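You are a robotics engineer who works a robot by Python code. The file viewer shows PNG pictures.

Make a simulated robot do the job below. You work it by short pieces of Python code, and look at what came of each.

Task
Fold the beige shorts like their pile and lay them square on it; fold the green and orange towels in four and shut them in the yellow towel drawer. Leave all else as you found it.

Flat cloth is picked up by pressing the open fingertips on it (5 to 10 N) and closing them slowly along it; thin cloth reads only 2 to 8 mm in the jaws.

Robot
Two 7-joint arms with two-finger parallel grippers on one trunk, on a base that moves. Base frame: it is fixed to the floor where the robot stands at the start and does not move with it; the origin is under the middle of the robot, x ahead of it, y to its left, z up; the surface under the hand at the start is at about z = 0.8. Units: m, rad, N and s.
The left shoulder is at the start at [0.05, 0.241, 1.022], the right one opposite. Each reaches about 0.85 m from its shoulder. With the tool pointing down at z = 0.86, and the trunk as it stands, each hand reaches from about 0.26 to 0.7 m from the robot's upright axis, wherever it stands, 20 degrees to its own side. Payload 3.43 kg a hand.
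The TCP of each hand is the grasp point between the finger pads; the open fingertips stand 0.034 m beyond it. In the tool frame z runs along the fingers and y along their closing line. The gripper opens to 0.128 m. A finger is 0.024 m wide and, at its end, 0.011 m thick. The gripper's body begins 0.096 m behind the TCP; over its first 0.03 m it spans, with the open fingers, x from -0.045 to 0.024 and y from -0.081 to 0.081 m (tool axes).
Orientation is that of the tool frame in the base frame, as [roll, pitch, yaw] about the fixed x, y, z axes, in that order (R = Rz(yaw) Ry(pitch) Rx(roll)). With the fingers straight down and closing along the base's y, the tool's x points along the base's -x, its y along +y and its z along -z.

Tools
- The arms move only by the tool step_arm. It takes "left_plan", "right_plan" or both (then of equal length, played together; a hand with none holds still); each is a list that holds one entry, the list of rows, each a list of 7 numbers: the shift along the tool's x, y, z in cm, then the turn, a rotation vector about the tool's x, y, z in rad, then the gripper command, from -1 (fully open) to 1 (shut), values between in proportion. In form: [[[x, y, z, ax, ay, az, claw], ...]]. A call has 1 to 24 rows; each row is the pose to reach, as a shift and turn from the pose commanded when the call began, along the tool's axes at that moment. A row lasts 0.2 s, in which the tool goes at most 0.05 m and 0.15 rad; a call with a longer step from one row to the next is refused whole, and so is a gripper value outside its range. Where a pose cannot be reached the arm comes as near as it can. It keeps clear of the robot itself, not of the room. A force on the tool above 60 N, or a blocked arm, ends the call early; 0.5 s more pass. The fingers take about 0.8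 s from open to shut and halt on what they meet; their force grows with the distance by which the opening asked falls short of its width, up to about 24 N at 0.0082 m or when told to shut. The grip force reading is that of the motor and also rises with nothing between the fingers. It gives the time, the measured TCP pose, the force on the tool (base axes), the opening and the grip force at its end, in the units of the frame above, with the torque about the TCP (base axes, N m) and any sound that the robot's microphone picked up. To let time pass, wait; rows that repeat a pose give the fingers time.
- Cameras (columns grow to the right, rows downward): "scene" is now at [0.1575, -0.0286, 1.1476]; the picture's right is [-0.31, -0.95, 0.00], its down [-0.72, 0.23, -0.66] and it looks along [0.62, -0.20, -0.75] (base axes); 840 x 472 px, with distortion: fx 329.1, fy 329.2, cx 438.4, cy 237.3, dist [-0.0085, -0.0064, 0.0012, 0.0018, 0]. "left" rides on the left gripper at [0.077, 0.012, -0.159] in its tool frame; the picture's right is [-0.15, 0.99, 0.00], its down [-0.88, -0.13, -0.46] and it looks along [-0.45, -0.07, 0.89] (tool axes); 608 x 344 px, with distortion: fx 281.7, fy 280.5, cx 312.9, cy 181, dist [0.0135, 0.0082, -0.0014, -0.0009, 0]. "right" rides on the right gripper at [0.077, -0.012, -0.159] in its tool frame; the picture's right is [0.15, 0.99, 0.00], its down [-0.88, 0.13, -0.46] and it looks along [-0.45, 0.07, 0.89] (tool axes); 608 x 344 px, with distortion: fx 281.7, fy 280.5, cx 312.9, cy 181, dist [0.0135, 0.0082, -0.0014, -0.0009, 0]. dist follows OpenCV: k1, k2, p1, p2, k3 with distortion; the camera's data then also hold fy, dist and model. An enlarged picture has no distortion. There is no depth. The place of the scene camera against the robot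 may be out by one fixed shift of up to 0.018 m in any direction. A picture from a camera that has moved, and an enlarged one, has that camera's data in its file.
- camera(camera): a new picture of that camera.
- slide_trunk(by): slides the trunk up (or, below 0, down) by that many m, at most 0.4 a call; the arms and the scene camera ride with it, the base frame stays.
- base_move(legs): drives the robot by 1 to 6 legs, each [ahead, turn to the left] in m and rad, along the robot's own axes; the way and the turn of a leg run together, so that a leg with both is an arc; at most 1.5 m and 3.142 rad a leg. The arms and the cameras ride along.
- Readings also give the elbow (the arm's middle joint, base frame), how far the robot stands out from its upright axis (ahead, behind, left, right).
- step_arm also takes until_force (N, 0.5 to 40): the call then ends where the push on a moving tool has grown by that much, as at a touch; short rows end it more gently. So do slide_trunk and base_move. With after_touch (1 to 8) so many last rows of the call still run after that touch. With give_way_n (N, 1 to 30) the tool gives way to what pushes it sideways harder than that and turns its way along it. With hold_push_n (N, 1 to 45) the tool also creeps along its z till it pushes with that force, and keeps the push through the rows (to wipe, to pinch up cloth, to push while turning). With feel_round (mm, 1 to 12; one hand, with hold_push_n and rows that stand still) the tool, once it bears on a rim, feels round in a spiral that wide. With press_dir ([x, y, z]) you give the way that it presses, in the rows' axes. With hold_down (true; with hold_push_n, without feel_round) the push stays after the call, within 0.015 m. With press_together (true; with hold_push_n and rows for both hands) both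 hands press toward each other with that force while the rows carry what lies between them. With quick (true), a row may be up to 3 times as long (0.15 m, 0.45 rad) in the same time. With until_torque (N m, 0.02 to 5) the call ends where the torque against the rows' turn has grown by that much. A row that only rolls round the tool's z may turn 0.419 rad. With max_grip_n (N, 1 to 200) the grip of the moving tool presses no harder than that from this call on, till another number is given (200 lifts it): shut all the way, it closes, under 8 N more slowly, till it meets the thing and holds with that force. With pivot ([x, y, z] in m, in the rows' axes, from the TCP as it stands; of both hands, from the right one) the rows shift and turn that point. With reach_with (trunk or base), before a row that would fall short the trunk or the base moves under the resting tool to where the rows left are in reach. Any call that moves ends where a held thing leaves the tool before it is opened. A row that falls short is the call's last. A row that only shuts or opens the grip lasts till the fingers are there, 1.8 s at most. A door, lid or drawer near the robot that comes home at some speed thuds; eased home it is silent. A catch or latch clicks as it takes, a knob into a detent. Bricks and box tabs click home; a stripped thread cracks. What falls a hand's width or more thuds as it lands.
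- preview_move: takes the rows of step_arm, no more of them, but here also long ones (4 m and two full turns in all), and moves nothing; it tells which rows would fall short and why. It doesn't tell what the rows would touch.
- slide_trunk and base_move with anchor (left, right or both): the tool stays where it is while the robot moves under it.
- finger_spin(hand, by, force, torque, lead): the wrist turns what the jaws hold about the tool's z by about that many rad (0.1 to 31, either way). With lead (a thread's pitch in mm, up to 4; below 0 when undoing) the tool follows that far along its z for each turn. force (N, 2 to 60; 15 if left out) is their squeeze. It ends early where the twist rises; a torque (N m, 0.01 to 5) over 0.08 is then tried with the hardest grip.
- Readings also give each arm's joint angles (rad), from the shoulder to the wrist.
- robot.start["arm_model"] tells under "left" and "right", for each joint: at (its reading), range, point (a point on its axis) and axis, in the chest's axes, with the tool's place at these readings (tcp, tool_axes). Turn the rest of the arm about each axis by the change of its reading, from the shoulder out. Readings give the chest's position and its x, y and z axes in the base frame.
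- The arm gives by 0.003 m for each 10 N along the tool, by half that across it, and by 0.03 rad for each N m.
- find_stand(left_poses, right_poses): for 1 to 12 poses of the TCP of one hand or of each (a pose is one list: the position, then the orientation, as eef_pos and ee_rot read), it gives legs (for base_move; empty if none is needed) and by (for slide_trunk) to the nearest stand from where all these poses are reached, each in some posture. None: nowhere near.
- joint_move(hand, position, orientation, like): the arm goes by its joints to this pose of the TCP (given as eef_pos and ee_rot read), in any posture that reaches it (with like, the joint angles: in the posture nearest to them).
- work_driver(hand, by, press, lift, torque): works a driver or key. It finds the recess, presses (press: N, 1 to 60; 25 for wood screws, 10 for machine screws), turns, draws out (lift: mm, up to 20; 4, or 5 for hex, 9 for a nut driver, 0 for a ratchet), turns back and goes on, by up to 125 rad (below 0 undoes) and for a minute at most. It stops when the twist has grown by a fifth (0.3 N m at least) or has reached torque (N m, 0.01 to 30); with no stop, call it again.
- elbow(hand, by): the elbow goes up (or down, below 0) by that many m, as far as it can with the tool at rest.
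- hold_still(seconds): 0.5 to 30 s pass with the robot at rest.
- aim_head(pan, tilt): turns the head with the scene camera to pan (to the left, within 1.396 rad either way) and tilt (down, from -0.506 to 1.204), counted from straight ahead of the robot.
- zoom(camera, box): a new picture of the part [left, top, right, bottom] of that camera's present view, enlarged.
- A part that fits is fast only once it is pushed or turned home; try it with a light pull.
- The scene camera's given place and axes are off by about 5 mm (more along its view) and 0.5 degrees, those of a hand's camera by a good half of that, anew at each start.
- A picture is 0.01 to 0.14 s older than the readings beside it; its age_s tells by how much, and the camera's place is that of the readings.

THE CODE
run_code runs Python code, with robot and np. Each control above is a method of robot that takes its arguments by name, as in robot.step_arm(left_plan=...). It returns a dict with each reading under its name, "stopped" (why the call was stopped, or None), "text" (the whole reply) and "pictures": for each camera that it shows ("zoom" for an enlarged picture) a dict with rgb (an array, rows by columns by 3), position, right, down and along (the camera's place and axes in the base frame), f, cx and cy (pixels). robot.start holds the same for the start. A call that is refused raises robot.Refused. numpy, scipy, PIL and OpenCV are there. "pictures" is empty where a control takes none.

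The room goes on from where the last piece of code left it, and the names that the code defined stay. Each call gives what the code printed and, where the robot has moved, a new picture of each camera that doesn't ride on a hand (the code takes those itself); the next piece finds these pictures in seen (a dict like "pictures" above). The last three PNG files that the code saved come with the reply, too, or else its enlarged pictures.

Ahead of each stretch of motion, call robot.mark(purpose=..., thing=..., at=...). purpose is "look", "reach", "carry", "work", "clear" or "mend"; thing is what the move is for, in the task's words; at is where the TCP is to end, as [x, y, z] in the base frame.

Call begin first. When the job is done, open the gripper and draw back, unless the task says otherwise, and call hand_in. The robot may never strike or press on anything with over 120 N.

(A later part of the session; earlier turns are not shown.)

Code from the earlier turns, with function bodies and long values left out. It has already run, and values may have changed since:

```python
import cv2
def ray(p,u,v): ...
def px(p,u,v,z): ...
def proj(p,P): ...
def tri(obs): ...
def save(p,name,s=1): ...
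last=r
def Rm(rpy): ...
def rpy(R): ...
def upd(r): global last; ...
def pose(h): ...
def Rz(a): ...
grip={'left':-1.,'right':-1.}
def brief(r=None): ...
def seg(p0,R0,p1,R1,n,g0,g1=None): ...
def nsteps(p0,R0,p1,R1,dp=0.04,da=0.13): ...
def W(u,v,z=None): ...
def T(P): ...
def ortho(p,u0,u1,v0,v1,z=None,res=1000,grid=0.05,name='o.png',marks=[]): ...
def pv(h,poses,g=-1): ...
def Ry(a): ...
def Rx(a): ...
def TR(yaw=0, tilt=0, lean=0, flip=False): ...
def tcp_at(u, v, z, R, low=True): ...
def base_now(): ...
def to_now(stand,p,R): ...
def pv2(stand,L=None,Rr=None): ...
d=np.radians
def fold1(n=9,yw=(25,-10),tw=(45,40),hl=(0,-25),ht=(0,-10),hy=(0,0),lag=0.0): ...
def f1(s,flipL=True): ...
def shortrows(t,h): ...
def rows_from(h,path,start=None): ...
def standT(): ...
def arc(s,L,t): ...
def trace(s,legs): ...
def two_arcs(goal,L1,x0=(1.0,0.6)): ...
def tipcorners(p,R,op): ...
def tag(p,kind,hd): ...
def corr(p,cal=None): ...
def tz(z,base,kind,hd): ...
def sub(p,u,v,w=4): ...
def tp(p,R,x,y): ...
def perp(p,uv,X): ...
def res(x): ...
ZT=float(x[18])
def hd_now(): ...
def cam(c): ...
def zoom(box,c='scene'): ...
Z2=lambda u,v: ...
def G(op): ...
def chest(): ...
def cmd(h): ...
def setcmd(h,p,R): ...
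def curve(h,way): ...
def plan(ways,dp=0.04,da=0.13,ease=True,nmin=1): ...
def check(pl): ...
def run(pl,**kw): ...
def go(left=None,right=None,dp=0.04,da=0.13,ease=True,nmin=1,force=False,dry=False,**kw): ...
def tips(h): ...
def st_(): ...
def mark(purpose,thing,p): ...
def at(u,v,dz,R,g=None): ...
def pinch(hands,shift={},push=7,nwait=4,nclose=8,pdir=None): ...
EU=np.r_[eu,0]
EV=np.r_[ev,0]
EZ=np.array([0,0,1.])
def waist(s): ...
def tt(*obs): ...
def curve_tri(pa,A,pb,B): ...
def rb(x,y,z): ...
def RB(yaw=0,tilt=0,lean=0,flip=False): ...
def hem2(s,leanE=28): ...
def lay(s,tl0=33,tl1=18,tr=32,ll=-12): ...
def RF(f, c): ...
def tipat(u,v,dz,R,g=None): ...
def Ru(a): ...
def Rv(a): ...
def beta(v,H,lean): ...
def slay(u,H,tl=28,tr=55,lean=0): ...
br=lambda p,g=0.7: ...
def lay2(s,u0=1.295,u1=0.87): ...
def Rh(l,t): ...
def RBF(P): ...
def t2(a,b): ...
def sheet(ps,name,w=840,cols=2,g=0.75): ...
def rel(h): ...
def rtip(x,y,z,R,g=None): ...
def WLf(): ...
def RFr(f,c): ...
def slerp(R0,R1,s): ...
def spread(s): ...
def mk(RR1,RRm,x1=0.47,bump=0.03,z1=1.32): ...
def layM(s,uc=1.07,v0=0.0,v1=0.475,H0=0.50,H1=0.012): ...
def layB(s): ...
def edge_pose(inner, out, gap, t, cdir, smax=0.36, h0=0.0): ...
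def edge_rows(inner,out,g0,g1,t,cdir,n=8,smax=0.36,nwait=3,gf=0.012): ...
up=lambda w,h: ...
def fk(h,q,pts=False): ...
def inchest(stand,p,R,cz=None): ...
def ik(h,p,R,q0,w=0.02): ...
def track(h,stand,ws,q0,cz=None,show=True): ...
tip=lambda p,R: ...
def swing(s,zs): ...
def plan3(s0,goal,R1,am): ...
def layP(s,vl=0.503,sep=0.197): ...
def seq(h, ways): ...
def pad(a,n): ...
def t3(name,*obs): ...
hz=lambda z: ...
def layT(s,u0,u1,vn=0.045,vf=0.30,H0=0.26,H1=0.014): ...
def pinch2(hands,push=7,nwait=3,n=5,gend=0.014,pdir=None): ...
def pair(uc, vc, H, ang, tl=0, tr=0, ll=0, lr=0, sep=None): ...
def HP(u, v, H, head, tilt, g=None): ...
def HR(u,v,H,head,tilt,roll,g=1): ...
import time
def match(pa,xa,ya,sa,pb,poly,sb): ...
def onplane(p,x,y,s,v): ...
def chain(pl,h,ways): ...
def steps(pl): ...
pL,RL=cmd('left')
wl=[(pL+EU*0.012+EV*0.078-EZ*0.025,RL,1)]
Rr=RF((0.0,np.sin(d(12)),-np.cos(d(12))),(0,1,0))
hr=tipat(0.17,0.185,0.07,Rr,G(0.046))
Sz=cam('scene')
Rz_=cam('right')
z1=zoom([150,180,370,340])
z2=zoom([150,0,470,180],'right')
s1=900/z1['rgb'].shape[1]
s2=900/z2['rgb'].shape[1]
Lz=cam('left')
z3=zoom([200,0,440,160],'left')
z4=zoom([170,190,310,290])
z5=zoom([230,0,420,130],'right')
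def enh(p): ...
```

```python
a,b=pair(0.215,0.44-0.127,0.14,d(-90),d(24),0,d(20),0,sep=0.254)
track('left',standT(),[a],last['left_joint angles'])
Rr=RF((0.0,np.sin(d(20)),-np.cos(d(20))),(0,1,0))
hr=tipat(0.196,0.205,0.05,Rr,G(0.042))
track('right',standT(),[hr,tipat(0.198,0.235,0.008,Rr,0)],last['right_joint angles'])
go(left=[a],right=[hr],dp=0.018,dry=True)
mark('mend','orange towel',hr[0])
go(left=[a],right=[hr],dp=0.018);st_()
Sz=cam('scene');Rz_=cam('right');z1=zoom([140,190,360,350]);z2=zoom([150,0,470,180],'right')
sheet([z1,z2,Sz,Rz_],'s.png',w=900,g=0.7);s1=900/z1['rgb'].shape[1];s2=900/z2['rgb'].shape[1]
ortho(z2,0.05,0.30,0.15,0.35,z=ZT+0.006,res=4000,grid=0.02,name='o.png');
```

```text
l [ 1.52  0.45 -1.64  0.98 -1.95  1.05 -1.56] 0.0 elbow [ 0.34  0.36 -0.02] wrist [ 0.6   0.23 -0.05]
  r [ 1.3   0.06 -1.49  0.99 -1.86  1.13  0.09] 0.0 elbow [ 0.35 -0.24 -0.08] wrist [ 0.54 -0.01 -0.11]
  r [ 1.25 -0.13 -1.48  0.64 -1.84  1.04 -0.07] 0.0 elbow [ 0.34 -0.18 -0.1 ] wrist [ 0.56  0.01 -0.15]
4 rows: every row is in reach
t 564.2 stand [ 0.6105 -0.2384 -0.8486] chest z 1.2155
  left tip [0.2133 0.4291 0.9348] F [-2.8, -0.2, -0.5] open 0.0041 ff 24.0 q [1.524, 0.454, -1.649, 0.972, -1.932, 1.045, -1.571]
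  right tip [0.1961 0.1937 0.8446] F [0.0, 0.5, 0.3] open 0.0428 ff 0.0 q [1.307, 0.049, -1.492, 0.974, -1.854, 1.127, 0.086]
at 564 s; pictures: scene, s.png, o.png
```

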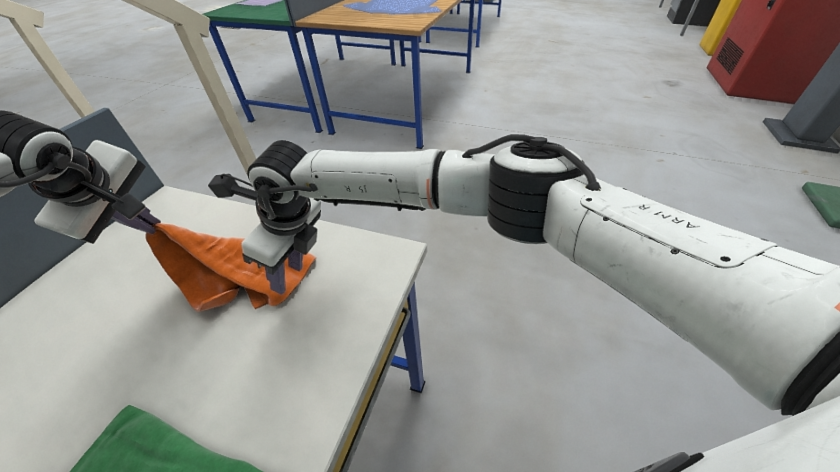

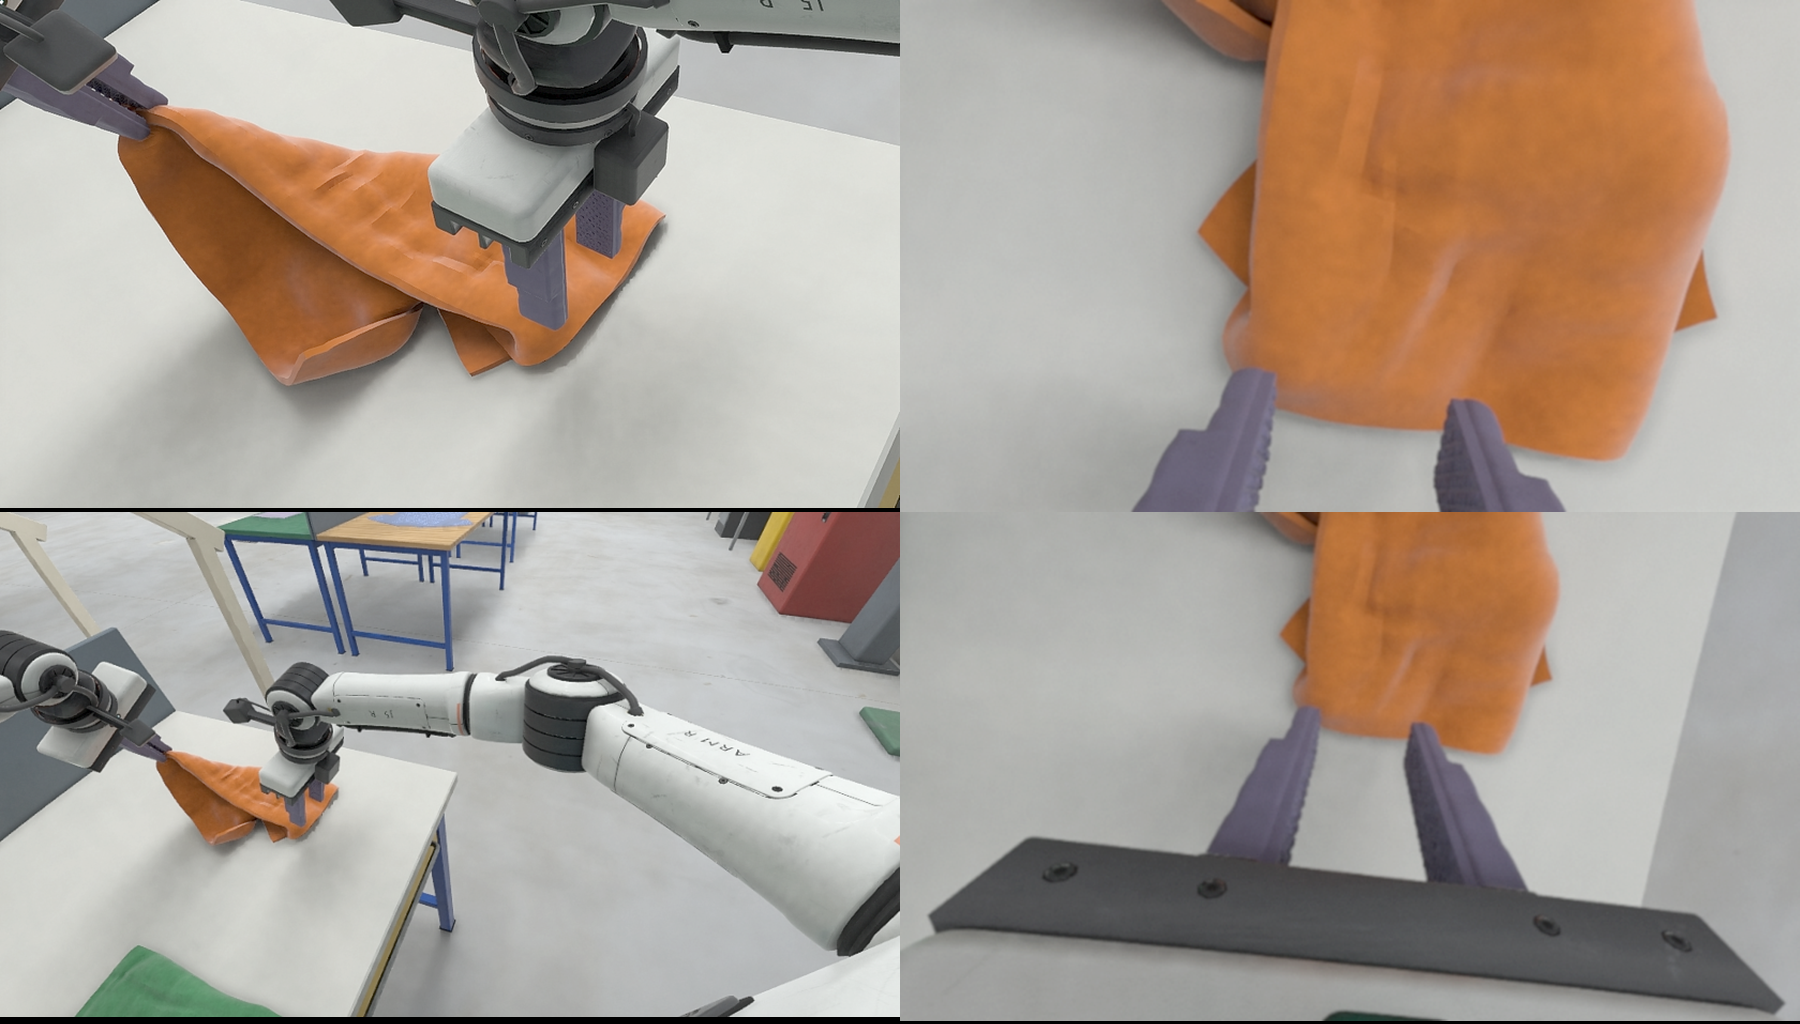

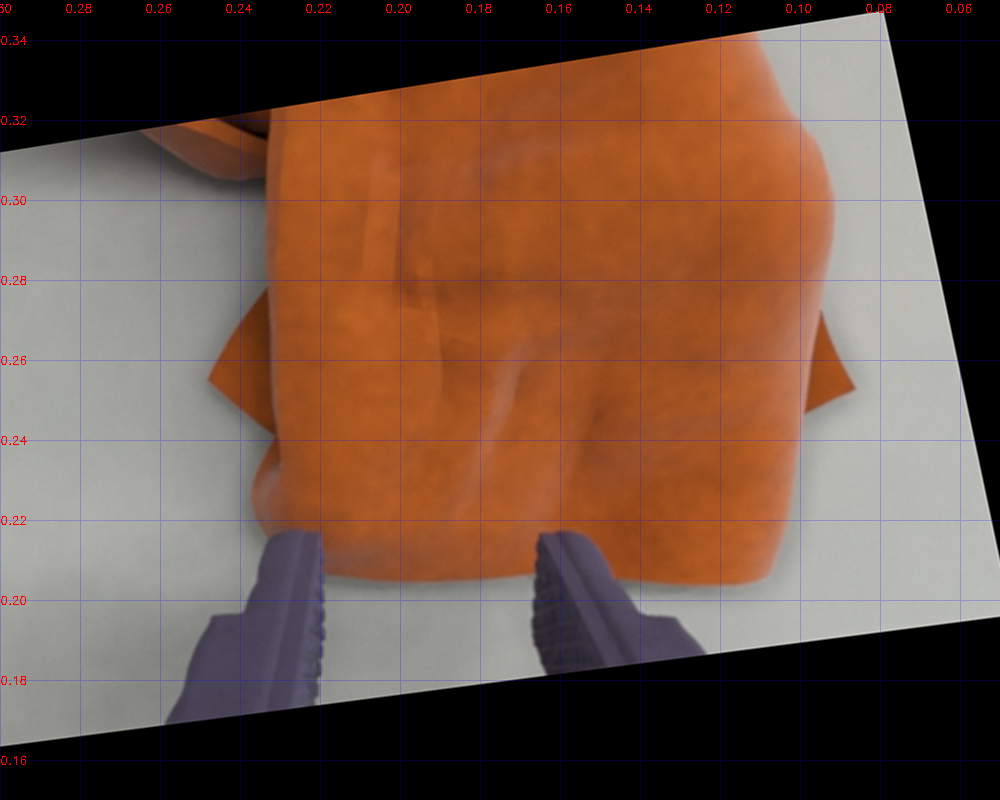

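```python
Rr=RF((0.0,np.sin(d(16)),-np.cos(d(16))),(0,1,0))
tg=tipat(0.196,0.228,0.016,Rr,G(0.043))
mark('mend','orange towel',tg[0])
go(right=[tipat(0.196,0.223,0.042,Rr,G(0.043)),tg],dp=0.015);st_()
za=zoom([230,90,430,210],'right');zb=zoom([220,240,350,330])
pinch2(['right'],push=8,nwait=4,n=6);st_()
zc=zoom([230,90,430,210],'right');zd=zoom([220,240,350,330])
sheet([za,zb,zc,zd],'s.png',w=900,g=0.7)
```

```text
t 565.3 stand [ 0.6105 -0.2384 -0.8486] chest z 1.2155
  left tip [0.2132 0.4288 0.9352] F [-2.7, 0.0, -0.1] open 0.0041 ff 24.1 q [1.524, 0.454, -1.649, 0.972, -1.932, 1.045, -1.569]
  right tip [0.1967 0.2165 0.8116] F [-0.4, 0.4, 0.3] open 0.0428 ff 0.1 q [1.283, -0.204, -1.485, 0.51, -1.798, 1.117, -0.138]
t 569.7 stand [ 0.6105 -0.2383 -0.8486] chest z 1.2155
  left tip [0.2135 0.4284 0.9357] F [-2.8, 0.6, -0.4] open 0.0041 ff 24.2 q [1.524, 0.454, -1.649, 0.972, -1.932, 1.045, -1.569]
  right tip [0.1965 0.2213 0.8039] F [0.6, 0.9, 8.3] open 0.0085 ff 18.7 q [1.271, -0.253, -1.477, 0.408, -1.785, 1.089, -0.194]
at 570 s; pictures: scene, s.png
```

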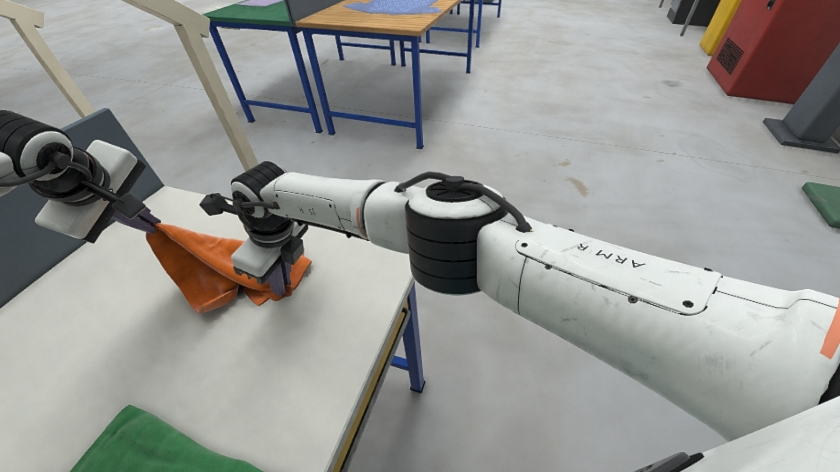

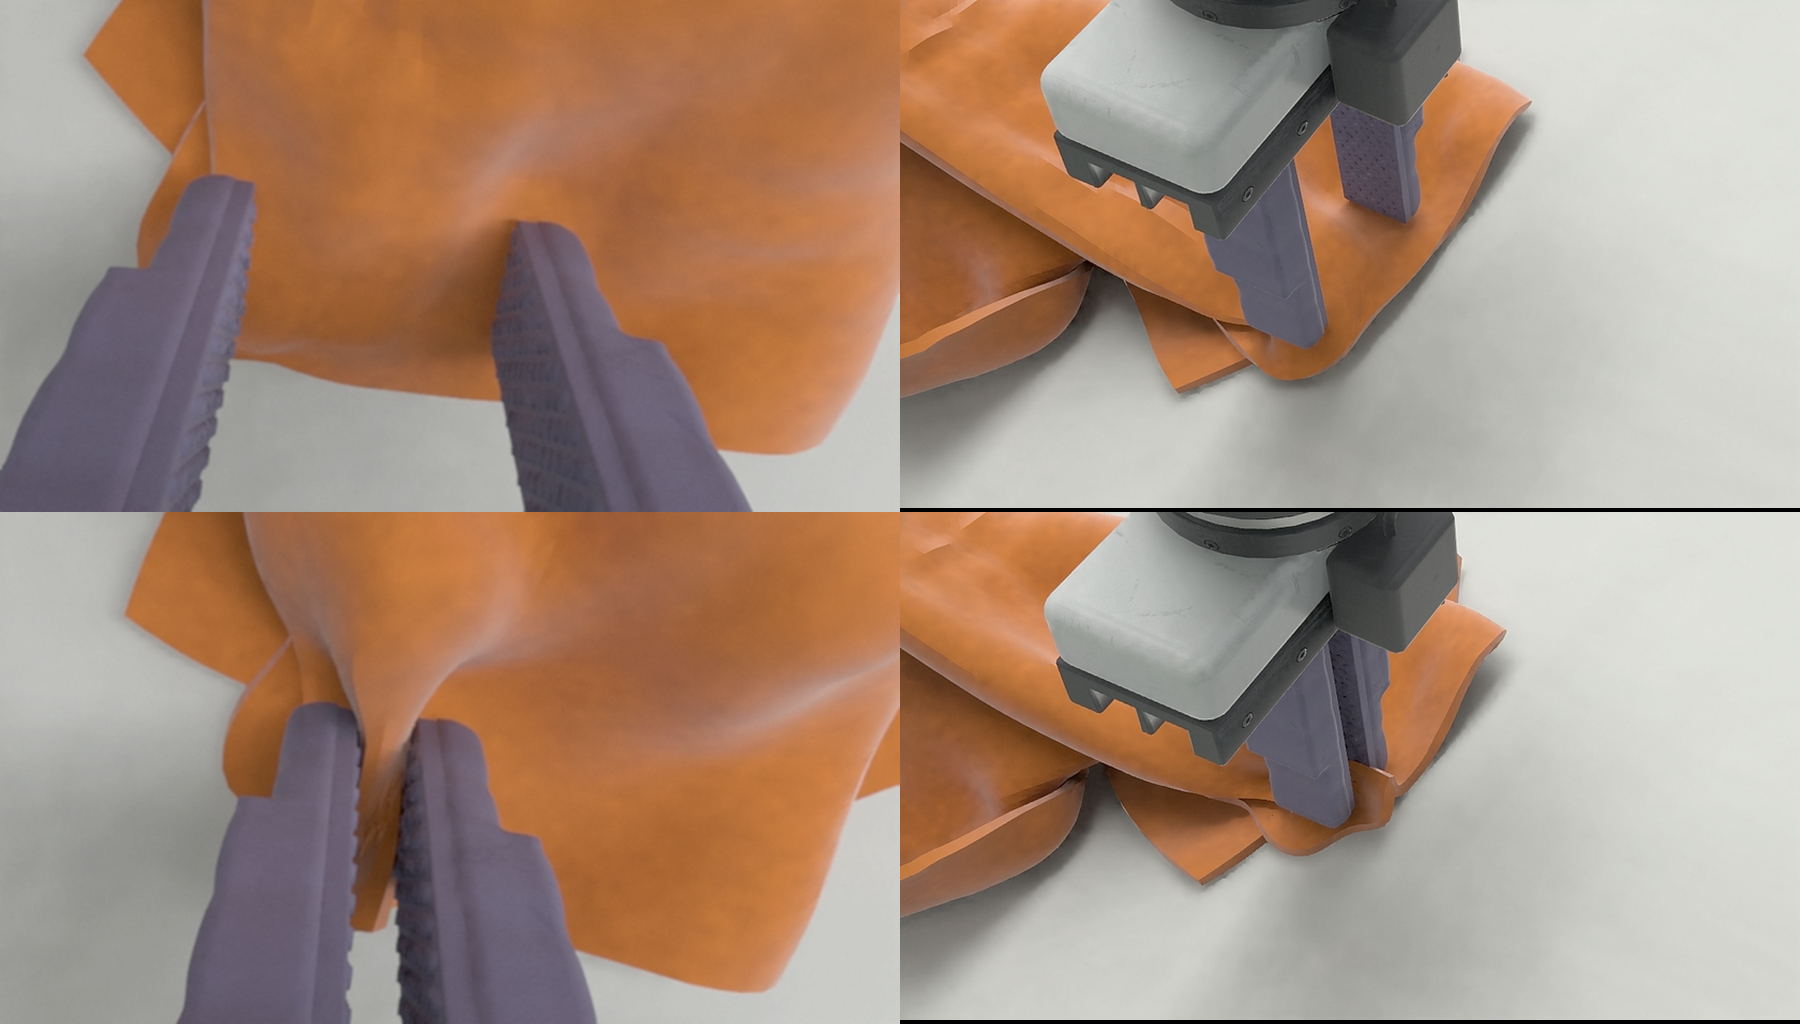

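```python
grip['right']=1.0
tL=T(tip(*cmd('left')));tR=T(tip(*cmd('right')));print(tL,tR,np.linalg.norm(tL-tR))
SEPO=0.245
a,b=pair(0.17,0.185,0.30,d(-90),d(14),d(-7),d(20),d(10),sep=SEPO)
RL=cmd('left')[1];RR=cmd('right')[1]
wl=[tipat(0.205,0.425,0.20,slerp(RL,a[1],0.3),1),tipat(0.19,0.38,0.275,slerp(RL,a[1],0.65),1),a]
wr=[tipat(0.192,0.207,0.10,slerp(RR,b[1],0.3),1),tipat(0.183,0.143,0.225,slerp(RR,b[1],0.65),1),b]
go(left=wl,right=wr,dp=0.025,dry=True)
mark('mend','orange towel',b[0])
go(left=wl,right=wr,dp=0.025);st_()
time.sleep(2)
S=cam('scene');L=cam('left');R_=cam('right');zs=zoom([150,100,450,350]);sheet([S,zs,L,R_],'s.png')
```

```text
[0.2155 0.4395 0.9392] [0.1965 0.2328 0.8073] 0.24590380687322386
14 rows: every row is in reach
t 573.3 stand [ 0.6105 -0.2384 -0.8486] chest z 1.2161
  left tip [0.1685 0.2958 1.0967] F [-2.3, -0.7, -0.6] open 0.0041 ff 23.8 q [1.78, 0.284, -1.511, 0.981, -1.707, 1.421, -1.541]
  right tip [0.169  0.0544 1.0949] F [0.0, 0.6, -0.3] open 0.0077 ff 17.3 q [1.777, 0.304, -1.4, 1.428, -1.606, 1.765, 0.251]
at 574 s; pictures: scene, s.png
```

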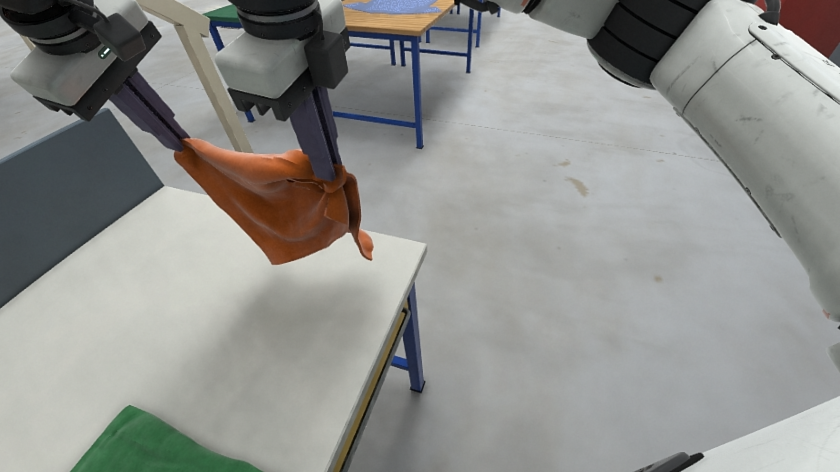

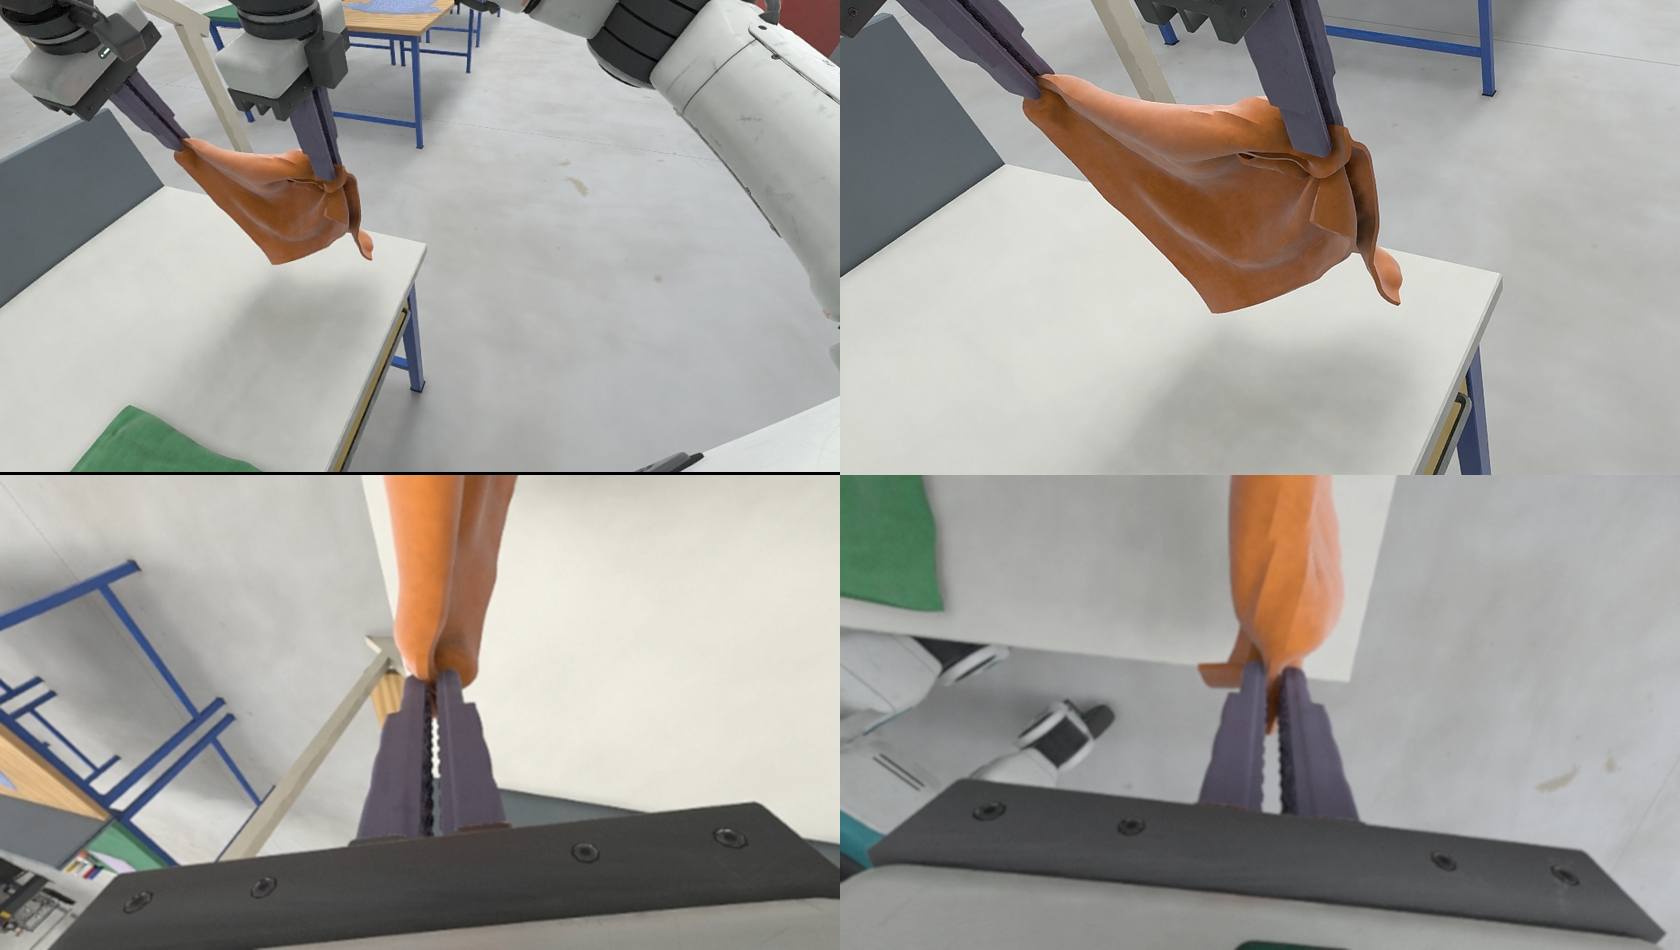

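```python
zs=zoom([265,135,385,245]);zr=zoom([240,60,400,200],'right');zs2=zoom([285,150,365,215])
save(br(zs,0.6),'a.png',1.6);sheet([zs2,zr],'s.png',w=900,g=0.6)
```

```text
at 574 s; pictures: a.png, s.png
```

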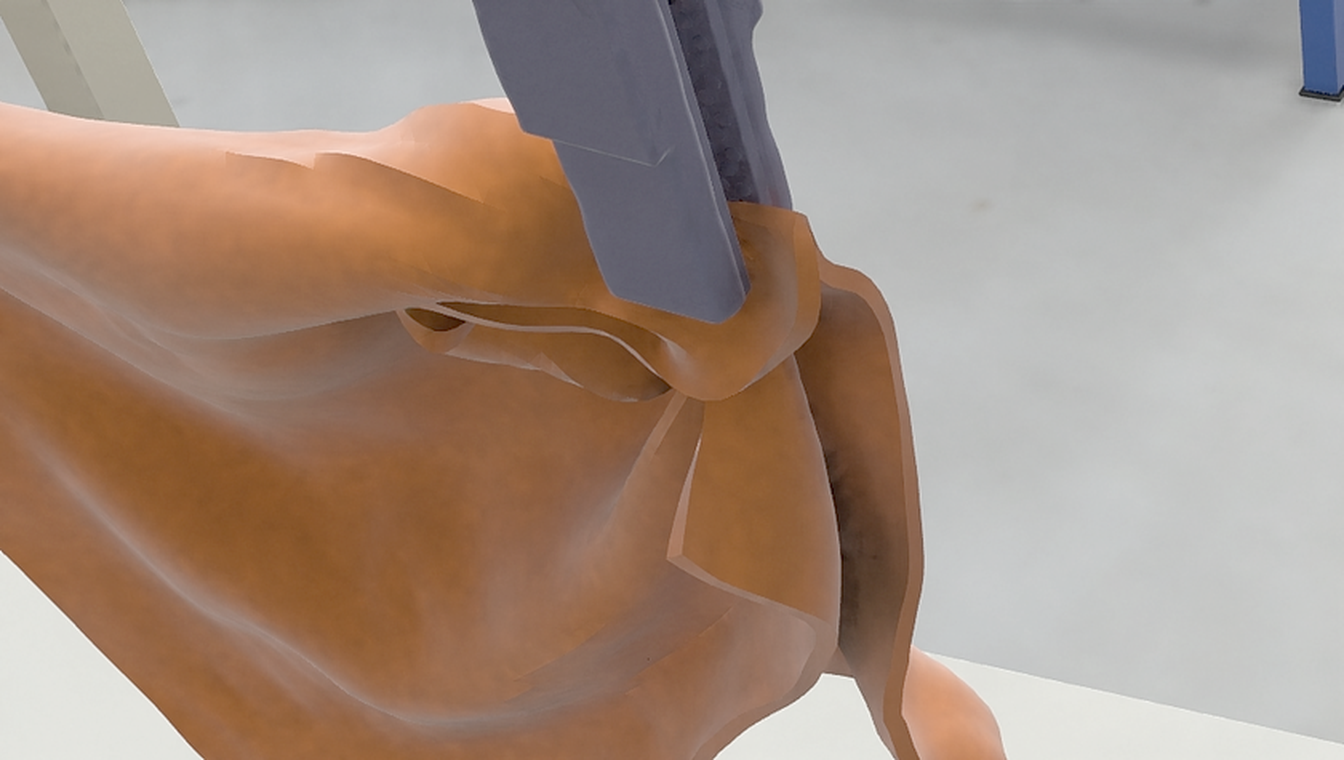

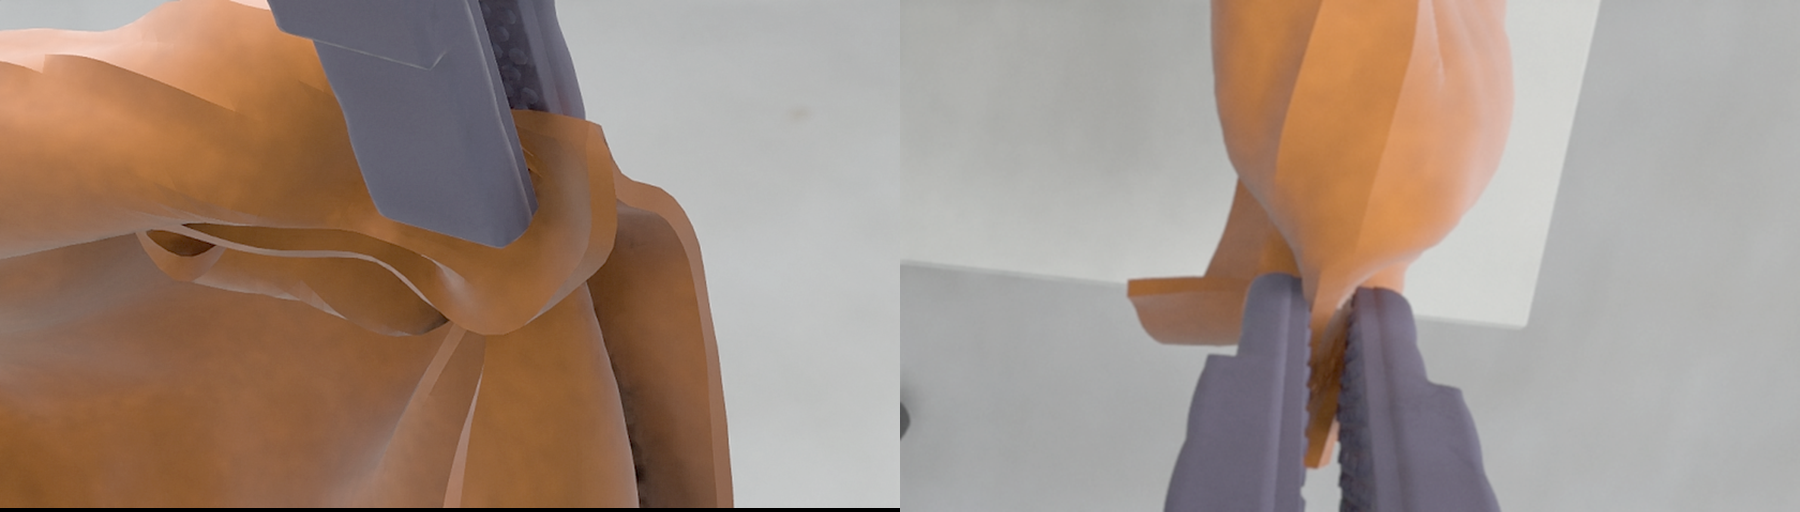

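```python
wl=[];wr=[]
for u,H,tl,ll,lr in[(0.32,0.30,14,12,5),(0.425,0.275,14,5,0),(0.415,0.225,14,3,-3),(0.30,0.105,17,4,-8),(0.225,0.04,20,7,-10),(0.185,0.015,22,8,-10)]:
    a,b=pair(u,0.183,H,d(-90),d(tl),d(-9 if tl>15 else -7),d(ll),d(lr),sep=0.247);wl.append(a);wr.append(b)
track('left',standT(),wl,last['left_joint angles']);track('right',standT(),wr,last['right_joint angles'])
go(left=wl,right=wr,dp=0.025,dry=True)
for a,b in zip(wl,wr):
    ca=a[0]+a[1]@np.array([0.077,0.012,-0.159]);cb=b[0]+b[1]@np.array([0.077,-0.012,-0.159]);print(round(np.linalg.norm(ca-cb),3),end=' ')
```

```text
l [ 1.84  0.68 -1.52  1.54 -1.64  1.62 -1.41] 0.0 elbow [0.29 0.42 0.07] wrist [0.49 0.2  0.14]
  l [ 1.85  0.92 -1.55  1.82 -1.6   1.72 -1.4 ] 0.0 elbow [0.25 0.48 0.06] wrist [0.44 0.25 0.12]
  l [ 1.77  0.88 -1.61  1.81 -1.67  1.65 -1.38] 0.0 elbow [0.26 0.47 0.04] wrist [0.45 0.24 0.07]
  l [ 1.55  0.52 -1.71  1.43 -1.88  1.41 -1.33] 0.0 elbow [ 0.33  0.38 -0.01] wrist [ 0.53  0.16 -0.05]
  l [ 1.42  0.27 -1.75  1.07 -1.97  1.24 -1.34] 0.0 elbow [ 0.35  0.3  -0.05] wrist [ 0.56  0.11 -0.13]
  l [ 1.36  0.09 -1.76  0.77 -1.99  1.16 -1.41] 0.0 elbow [ 0.35  0.25 -0.07] wrist [ 0.58  0.08 -0.15]
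  r [ 1.8   0.15 -1.34  1.64 -1.47  1.77  0.66] 0.0 elbow [ 0.35 -0.27  0.07] wrist [0.38 0.02 0.15]
  r [ 1.77 -0.02 -1.34  1.7  -1.44  1.69  0.9 ] 0.0 elbow [ 0.35 -0.22  0.06] wrist [0.31 0.08 0.13]
  r [ 1.66  0.05 -1.41  1.76 -1.52  1.6   0.88] 0.0 elbow [ 0.36 -0.24  0.03] wrist [0.33 0.06 0.08]
  r [ 1.42  0.34 -1.54  1.7  -1.67  1.36  0.51] 0.0 elbow [ 0.35 -0.33 -0.04] wrist [ 0.43 -0.04 -0.05]
  r [ 1.31  0.41 -1.56  1.46 -1.66  1.26  0.2 ] 0.0 elbow [ 0.33 -0.35 -0.07] wrist [ 0.49 -0.09 -0.11]
  r [ 1.28  0.4  -1.56  1.31 -1.64  1.24  0.05] 0.0 elbow [ 0.33 -0.34 -0.08] wrist [ 0.52 -0.12 -0.14]
25 rows: every row is in reach
0.084 0.082 0.082 0.092 0.097 0.099
at 574 s; pictures: scene
```

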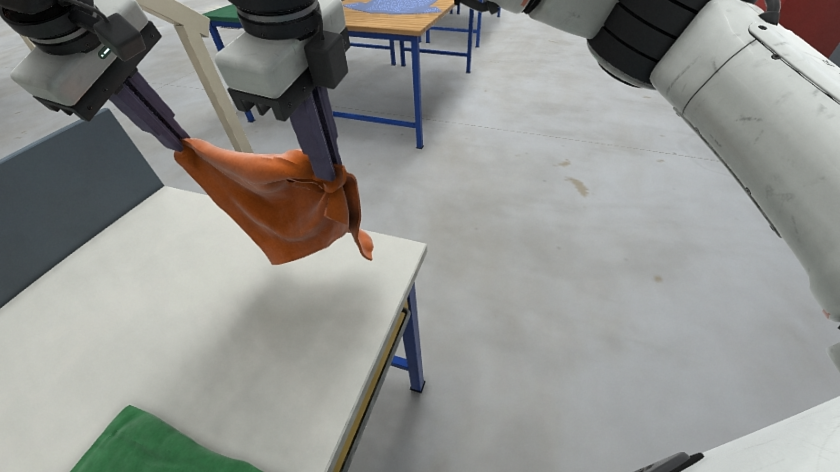

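```python
mark('carry','orange towel',wr[-1][0])
go(left=wl,right=wr,dp=0.025);st_()
S=cam('scene');L=cam('left');R_=cam('right');zs=zoom([130,230,450,472]);sheet([S,zs,L,R_],'s.png')
ortho(S,0.05,0.6,-0.05,0.42,z=ZT+0.008,res=1800,name='o.png');
```

```text
t 580.5 stand [ 0.6106 -0.2384 -0.8486] chest z 1.2155
  left tip [0.1844 0.2951 0.8115] F [-3.4, 1.8, 2.1] open 0.0041 ff 24.5 q [1.356, 0.082, -1.738, 0.759, -2.007, 1.166, -1.419]
  right tip [0.1862 0.0473 0.8129] F [2.9, 1.5, 4.9] open 0.0081 ff 17.5 q [1.304, 0.393, -1.597, 1.286, -1.588, 1.218, 0.024]
at 580 s; pictures: scene, s.png, o.png
```

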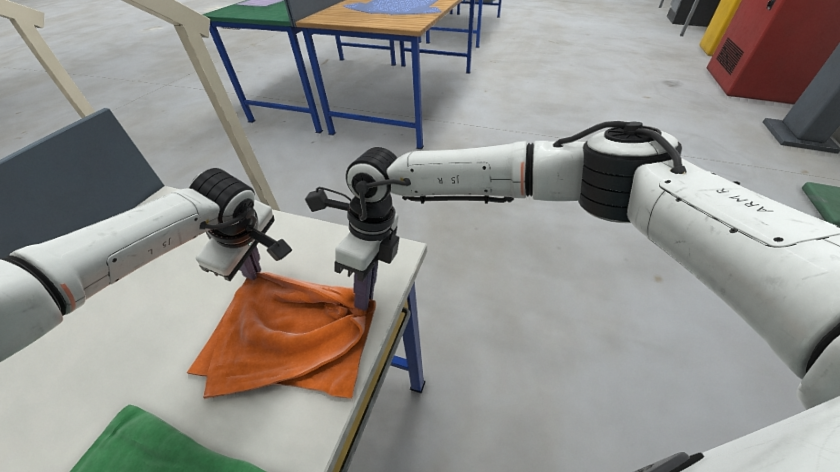

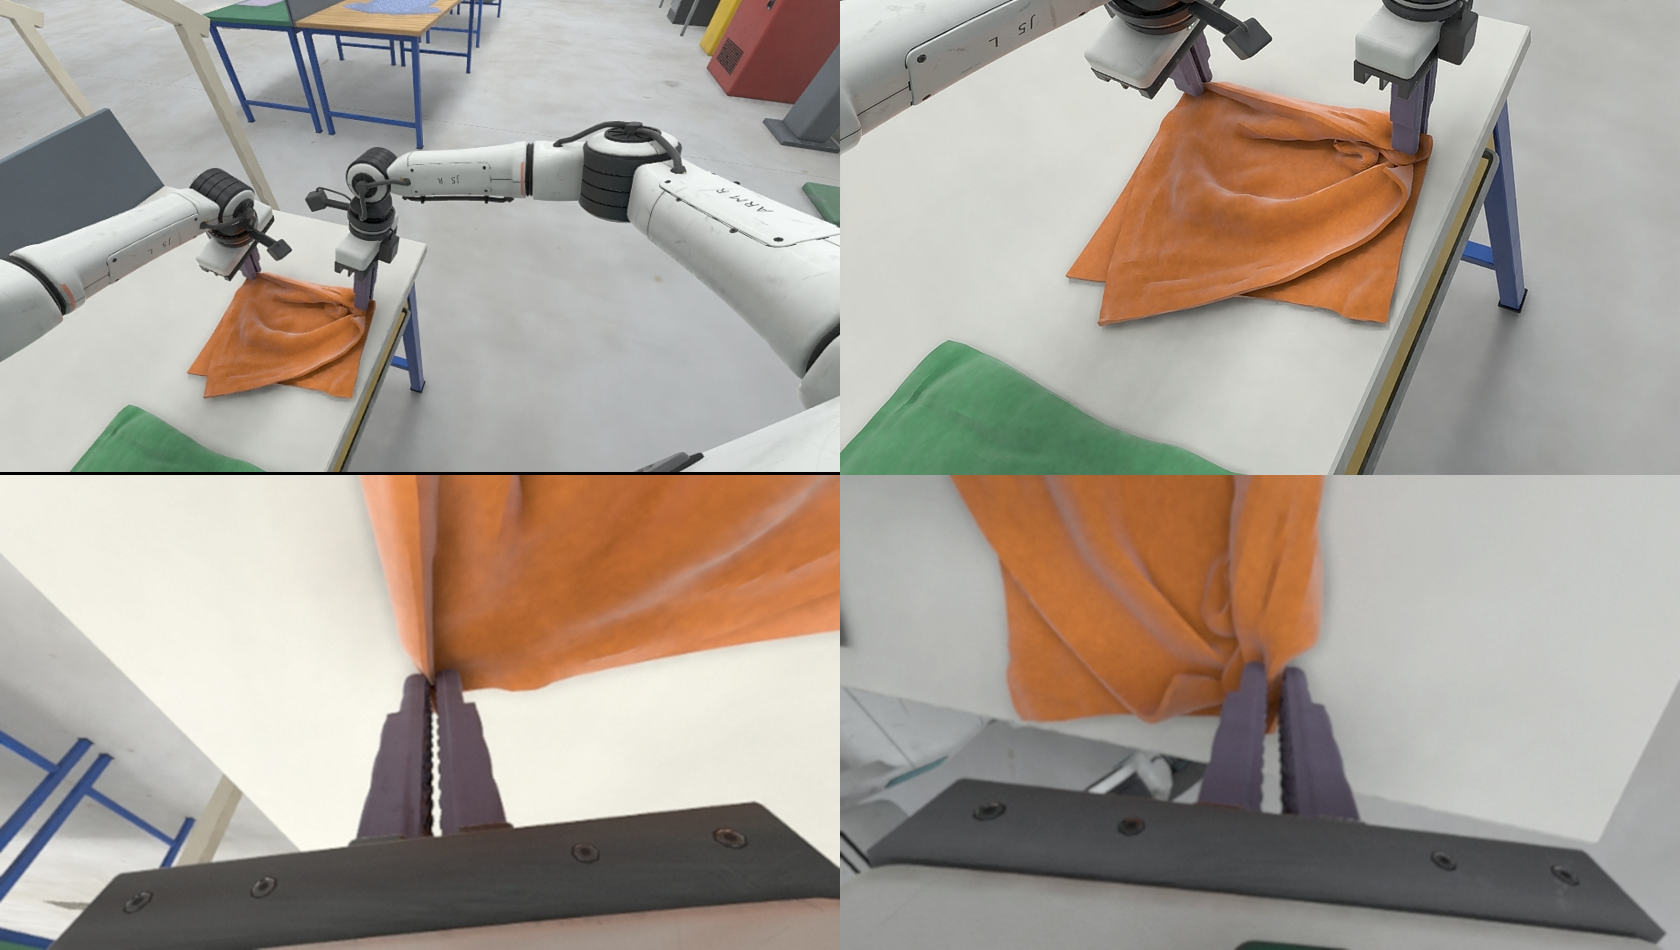

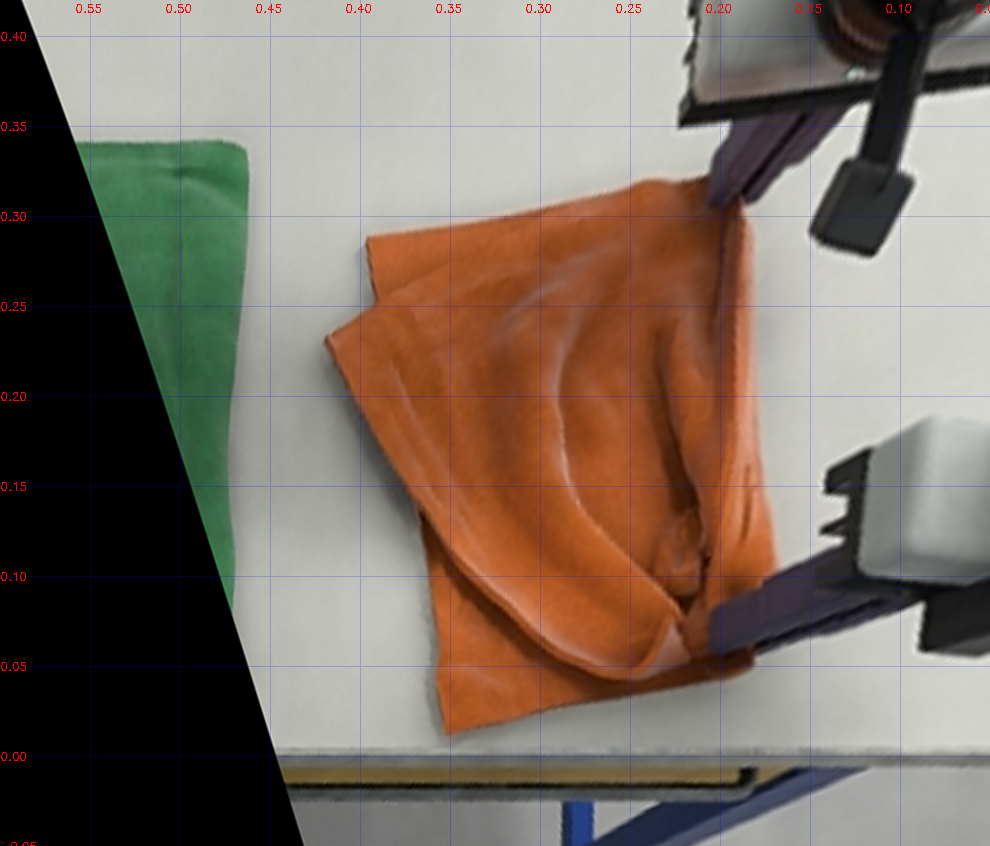

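```python
pl={}
pL,RL=cmd('left');pR,RR=cmd('right');g28=G(0.028)
pl['left']=[(pL,RL,g28)]*3;pl['right']=[(pR,RR,g28)]*3
RLc=RF((0,0.05,-1),(-0.3,-0.95,0));RRc=RF((0,0.05,-1),(0.0,1,0))
hl=tipat(0.395,0.245,0.075,RLc,G(0.04));hr=tipat(0.215,0.05,0.10,RRc,G(0.04))
chain(pl,'left',[((pL-EU*0.012+EZ*0.012,RL,g28),2),((pL-EU*0.008+EZ*0.055,RL,g28),2),(hl,8)])
chain(pl,'right',[((pR-EU*0.012+EZ*0.012,RR,g28),2),((pR-EU*0.010+EZ*0.06,RR,g28),2),(hr,8)])
print(steps(pl));t=check(pl);print(t);assert 'every row' in t
mark('mend','orange towel',hl[0])
run(pl);st_()
S=cam('scene');L=cam('left');R_=cam('right');zs=zoom([170,250,410,420]);sheet([S,zs,L,R_],'s.png')
ortho(S,0.05,0.6,-0.05,0.42,z=ZT+0.008,res=1800,name='o.png');
```

```text
{'left': (np.float64(0.027), 0.057), 'right': (np.float64(0.024), 0.026)}
every row is in reach
t 585.5 stand [ 0.6105 -0.2384 -0.8486] chest z 1.2154
  left tip [0.3941 0.2416 0.8743] F [-1.9, -0.7, -1.2] open 0.041 ff 0.1 q [1.436, 0.77, -1.616, 1.71, -1.733, 1.457, -1.031]
  right tip [0.2146 0.0456 0.8961] F [-0.2, -0.4, 1.0] open 0.0389 ff 0.1 q [1.499, 0.33, -1.628, 1.501, -1.642, 1.443, 0.325]
at 585 s; pictures: scene, s.png, o.png
```

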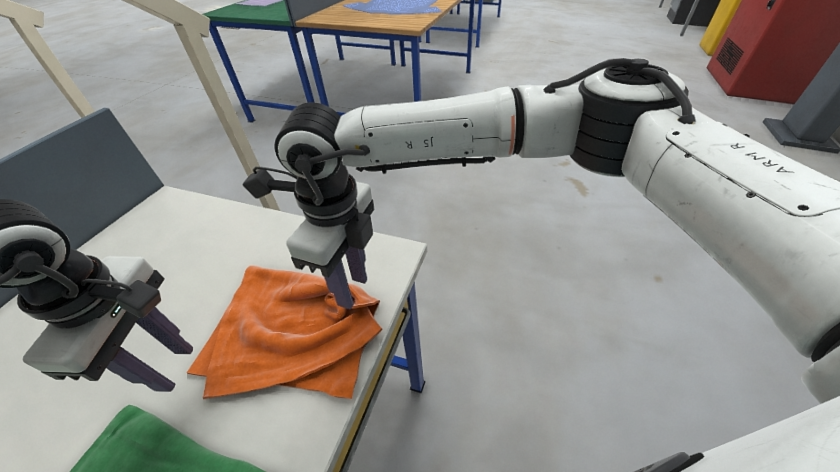

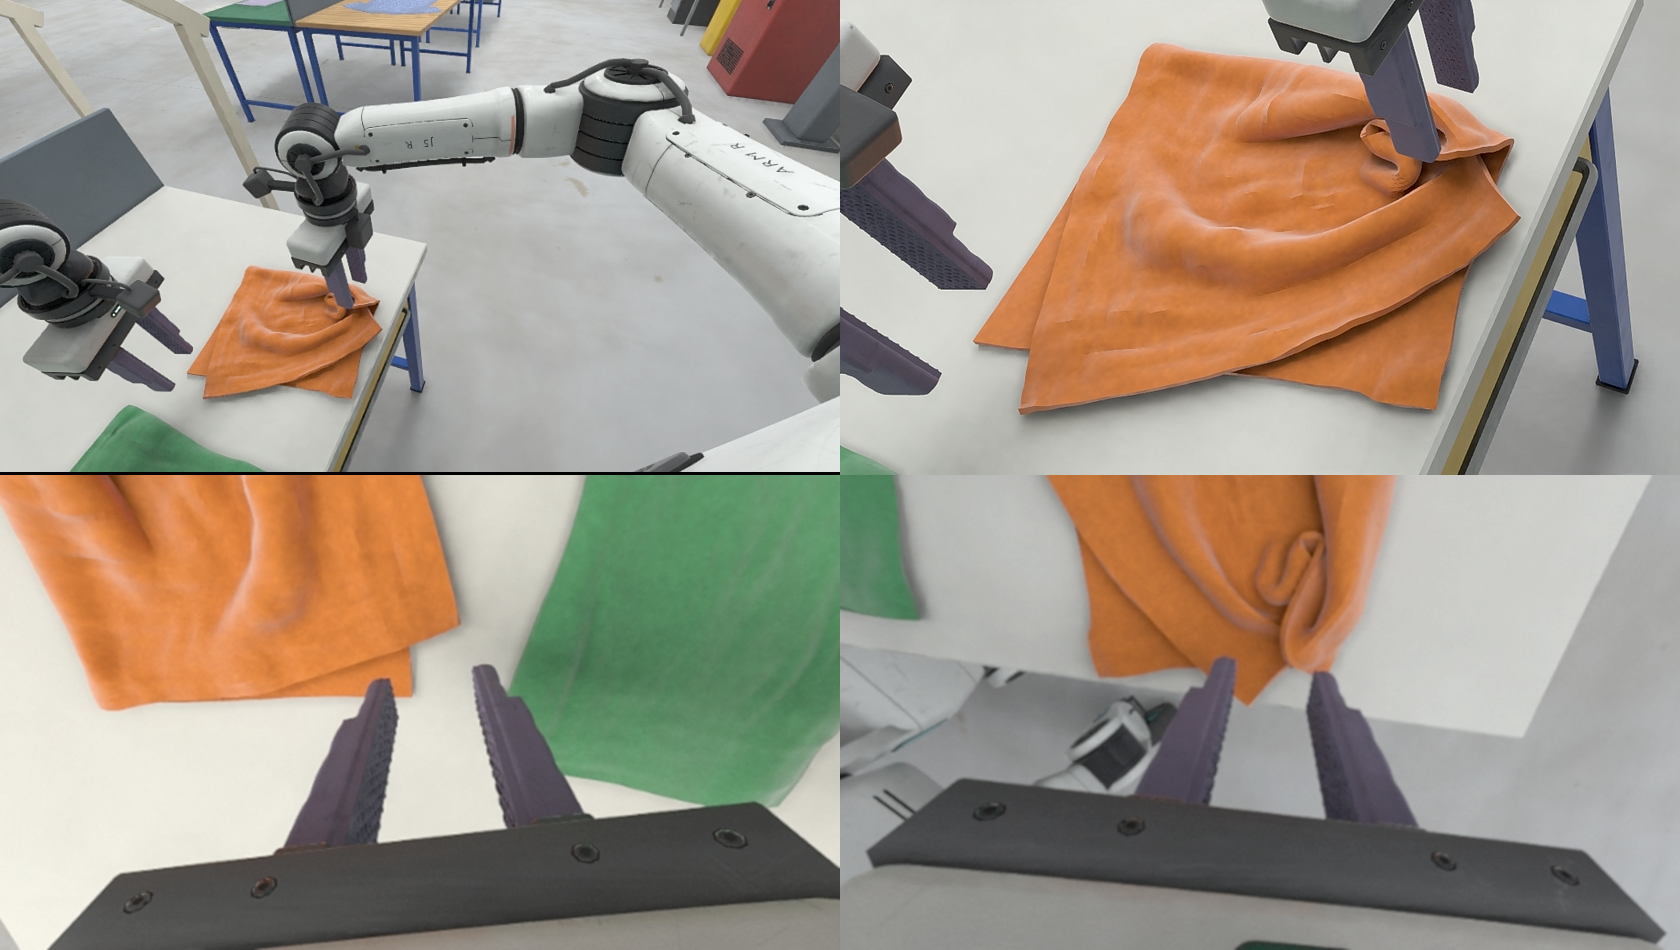

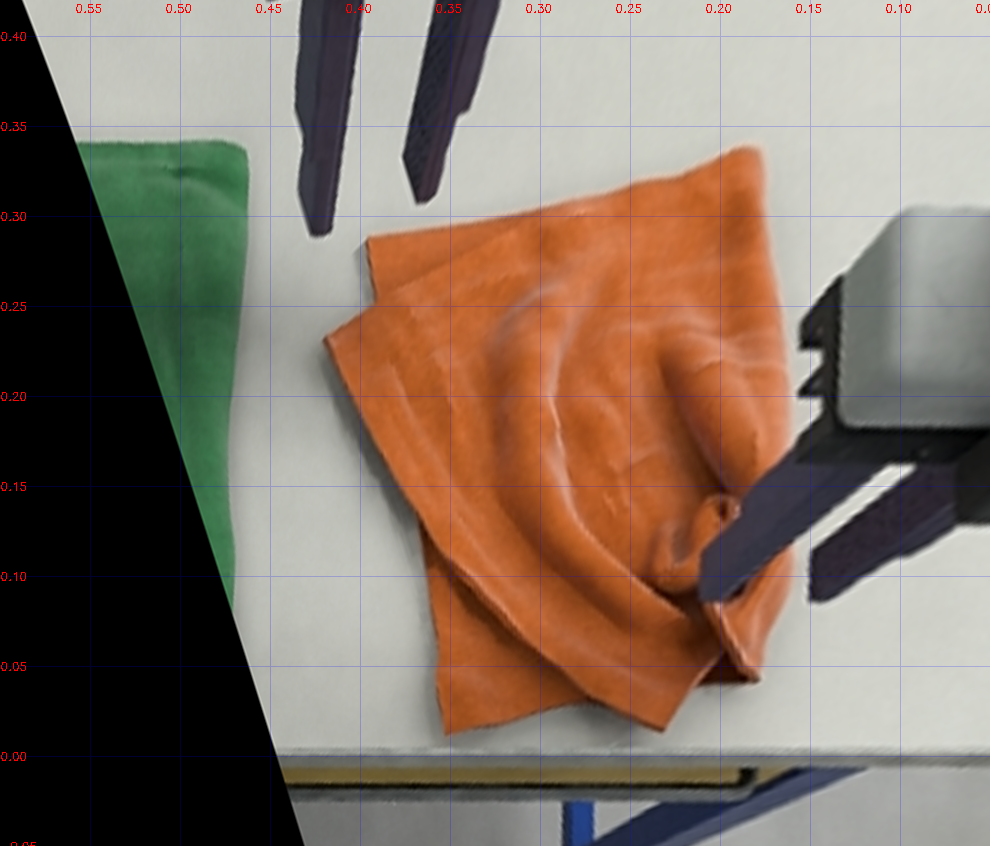

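```python
zr=zoom([160,60,400,200],'right');zl=zoom([220,40,420,190],'left');zs=zoom([300,285,400,405])
sheet([zr,zl,zs],'s.png',w=900,g=0.7)
ortho(zr,0.14,0.40,-0.02,0.16,z=ZT+0.006,res=4000,grid=0.02,name='o.png');ortho(zl,0.30,0.50,0.16,0.34,z=ZT+0.005,res=4000,grid=0.02,name='o2.png');
```

```text
at 585 s; pictures: s.png, o.png, o2.png
```

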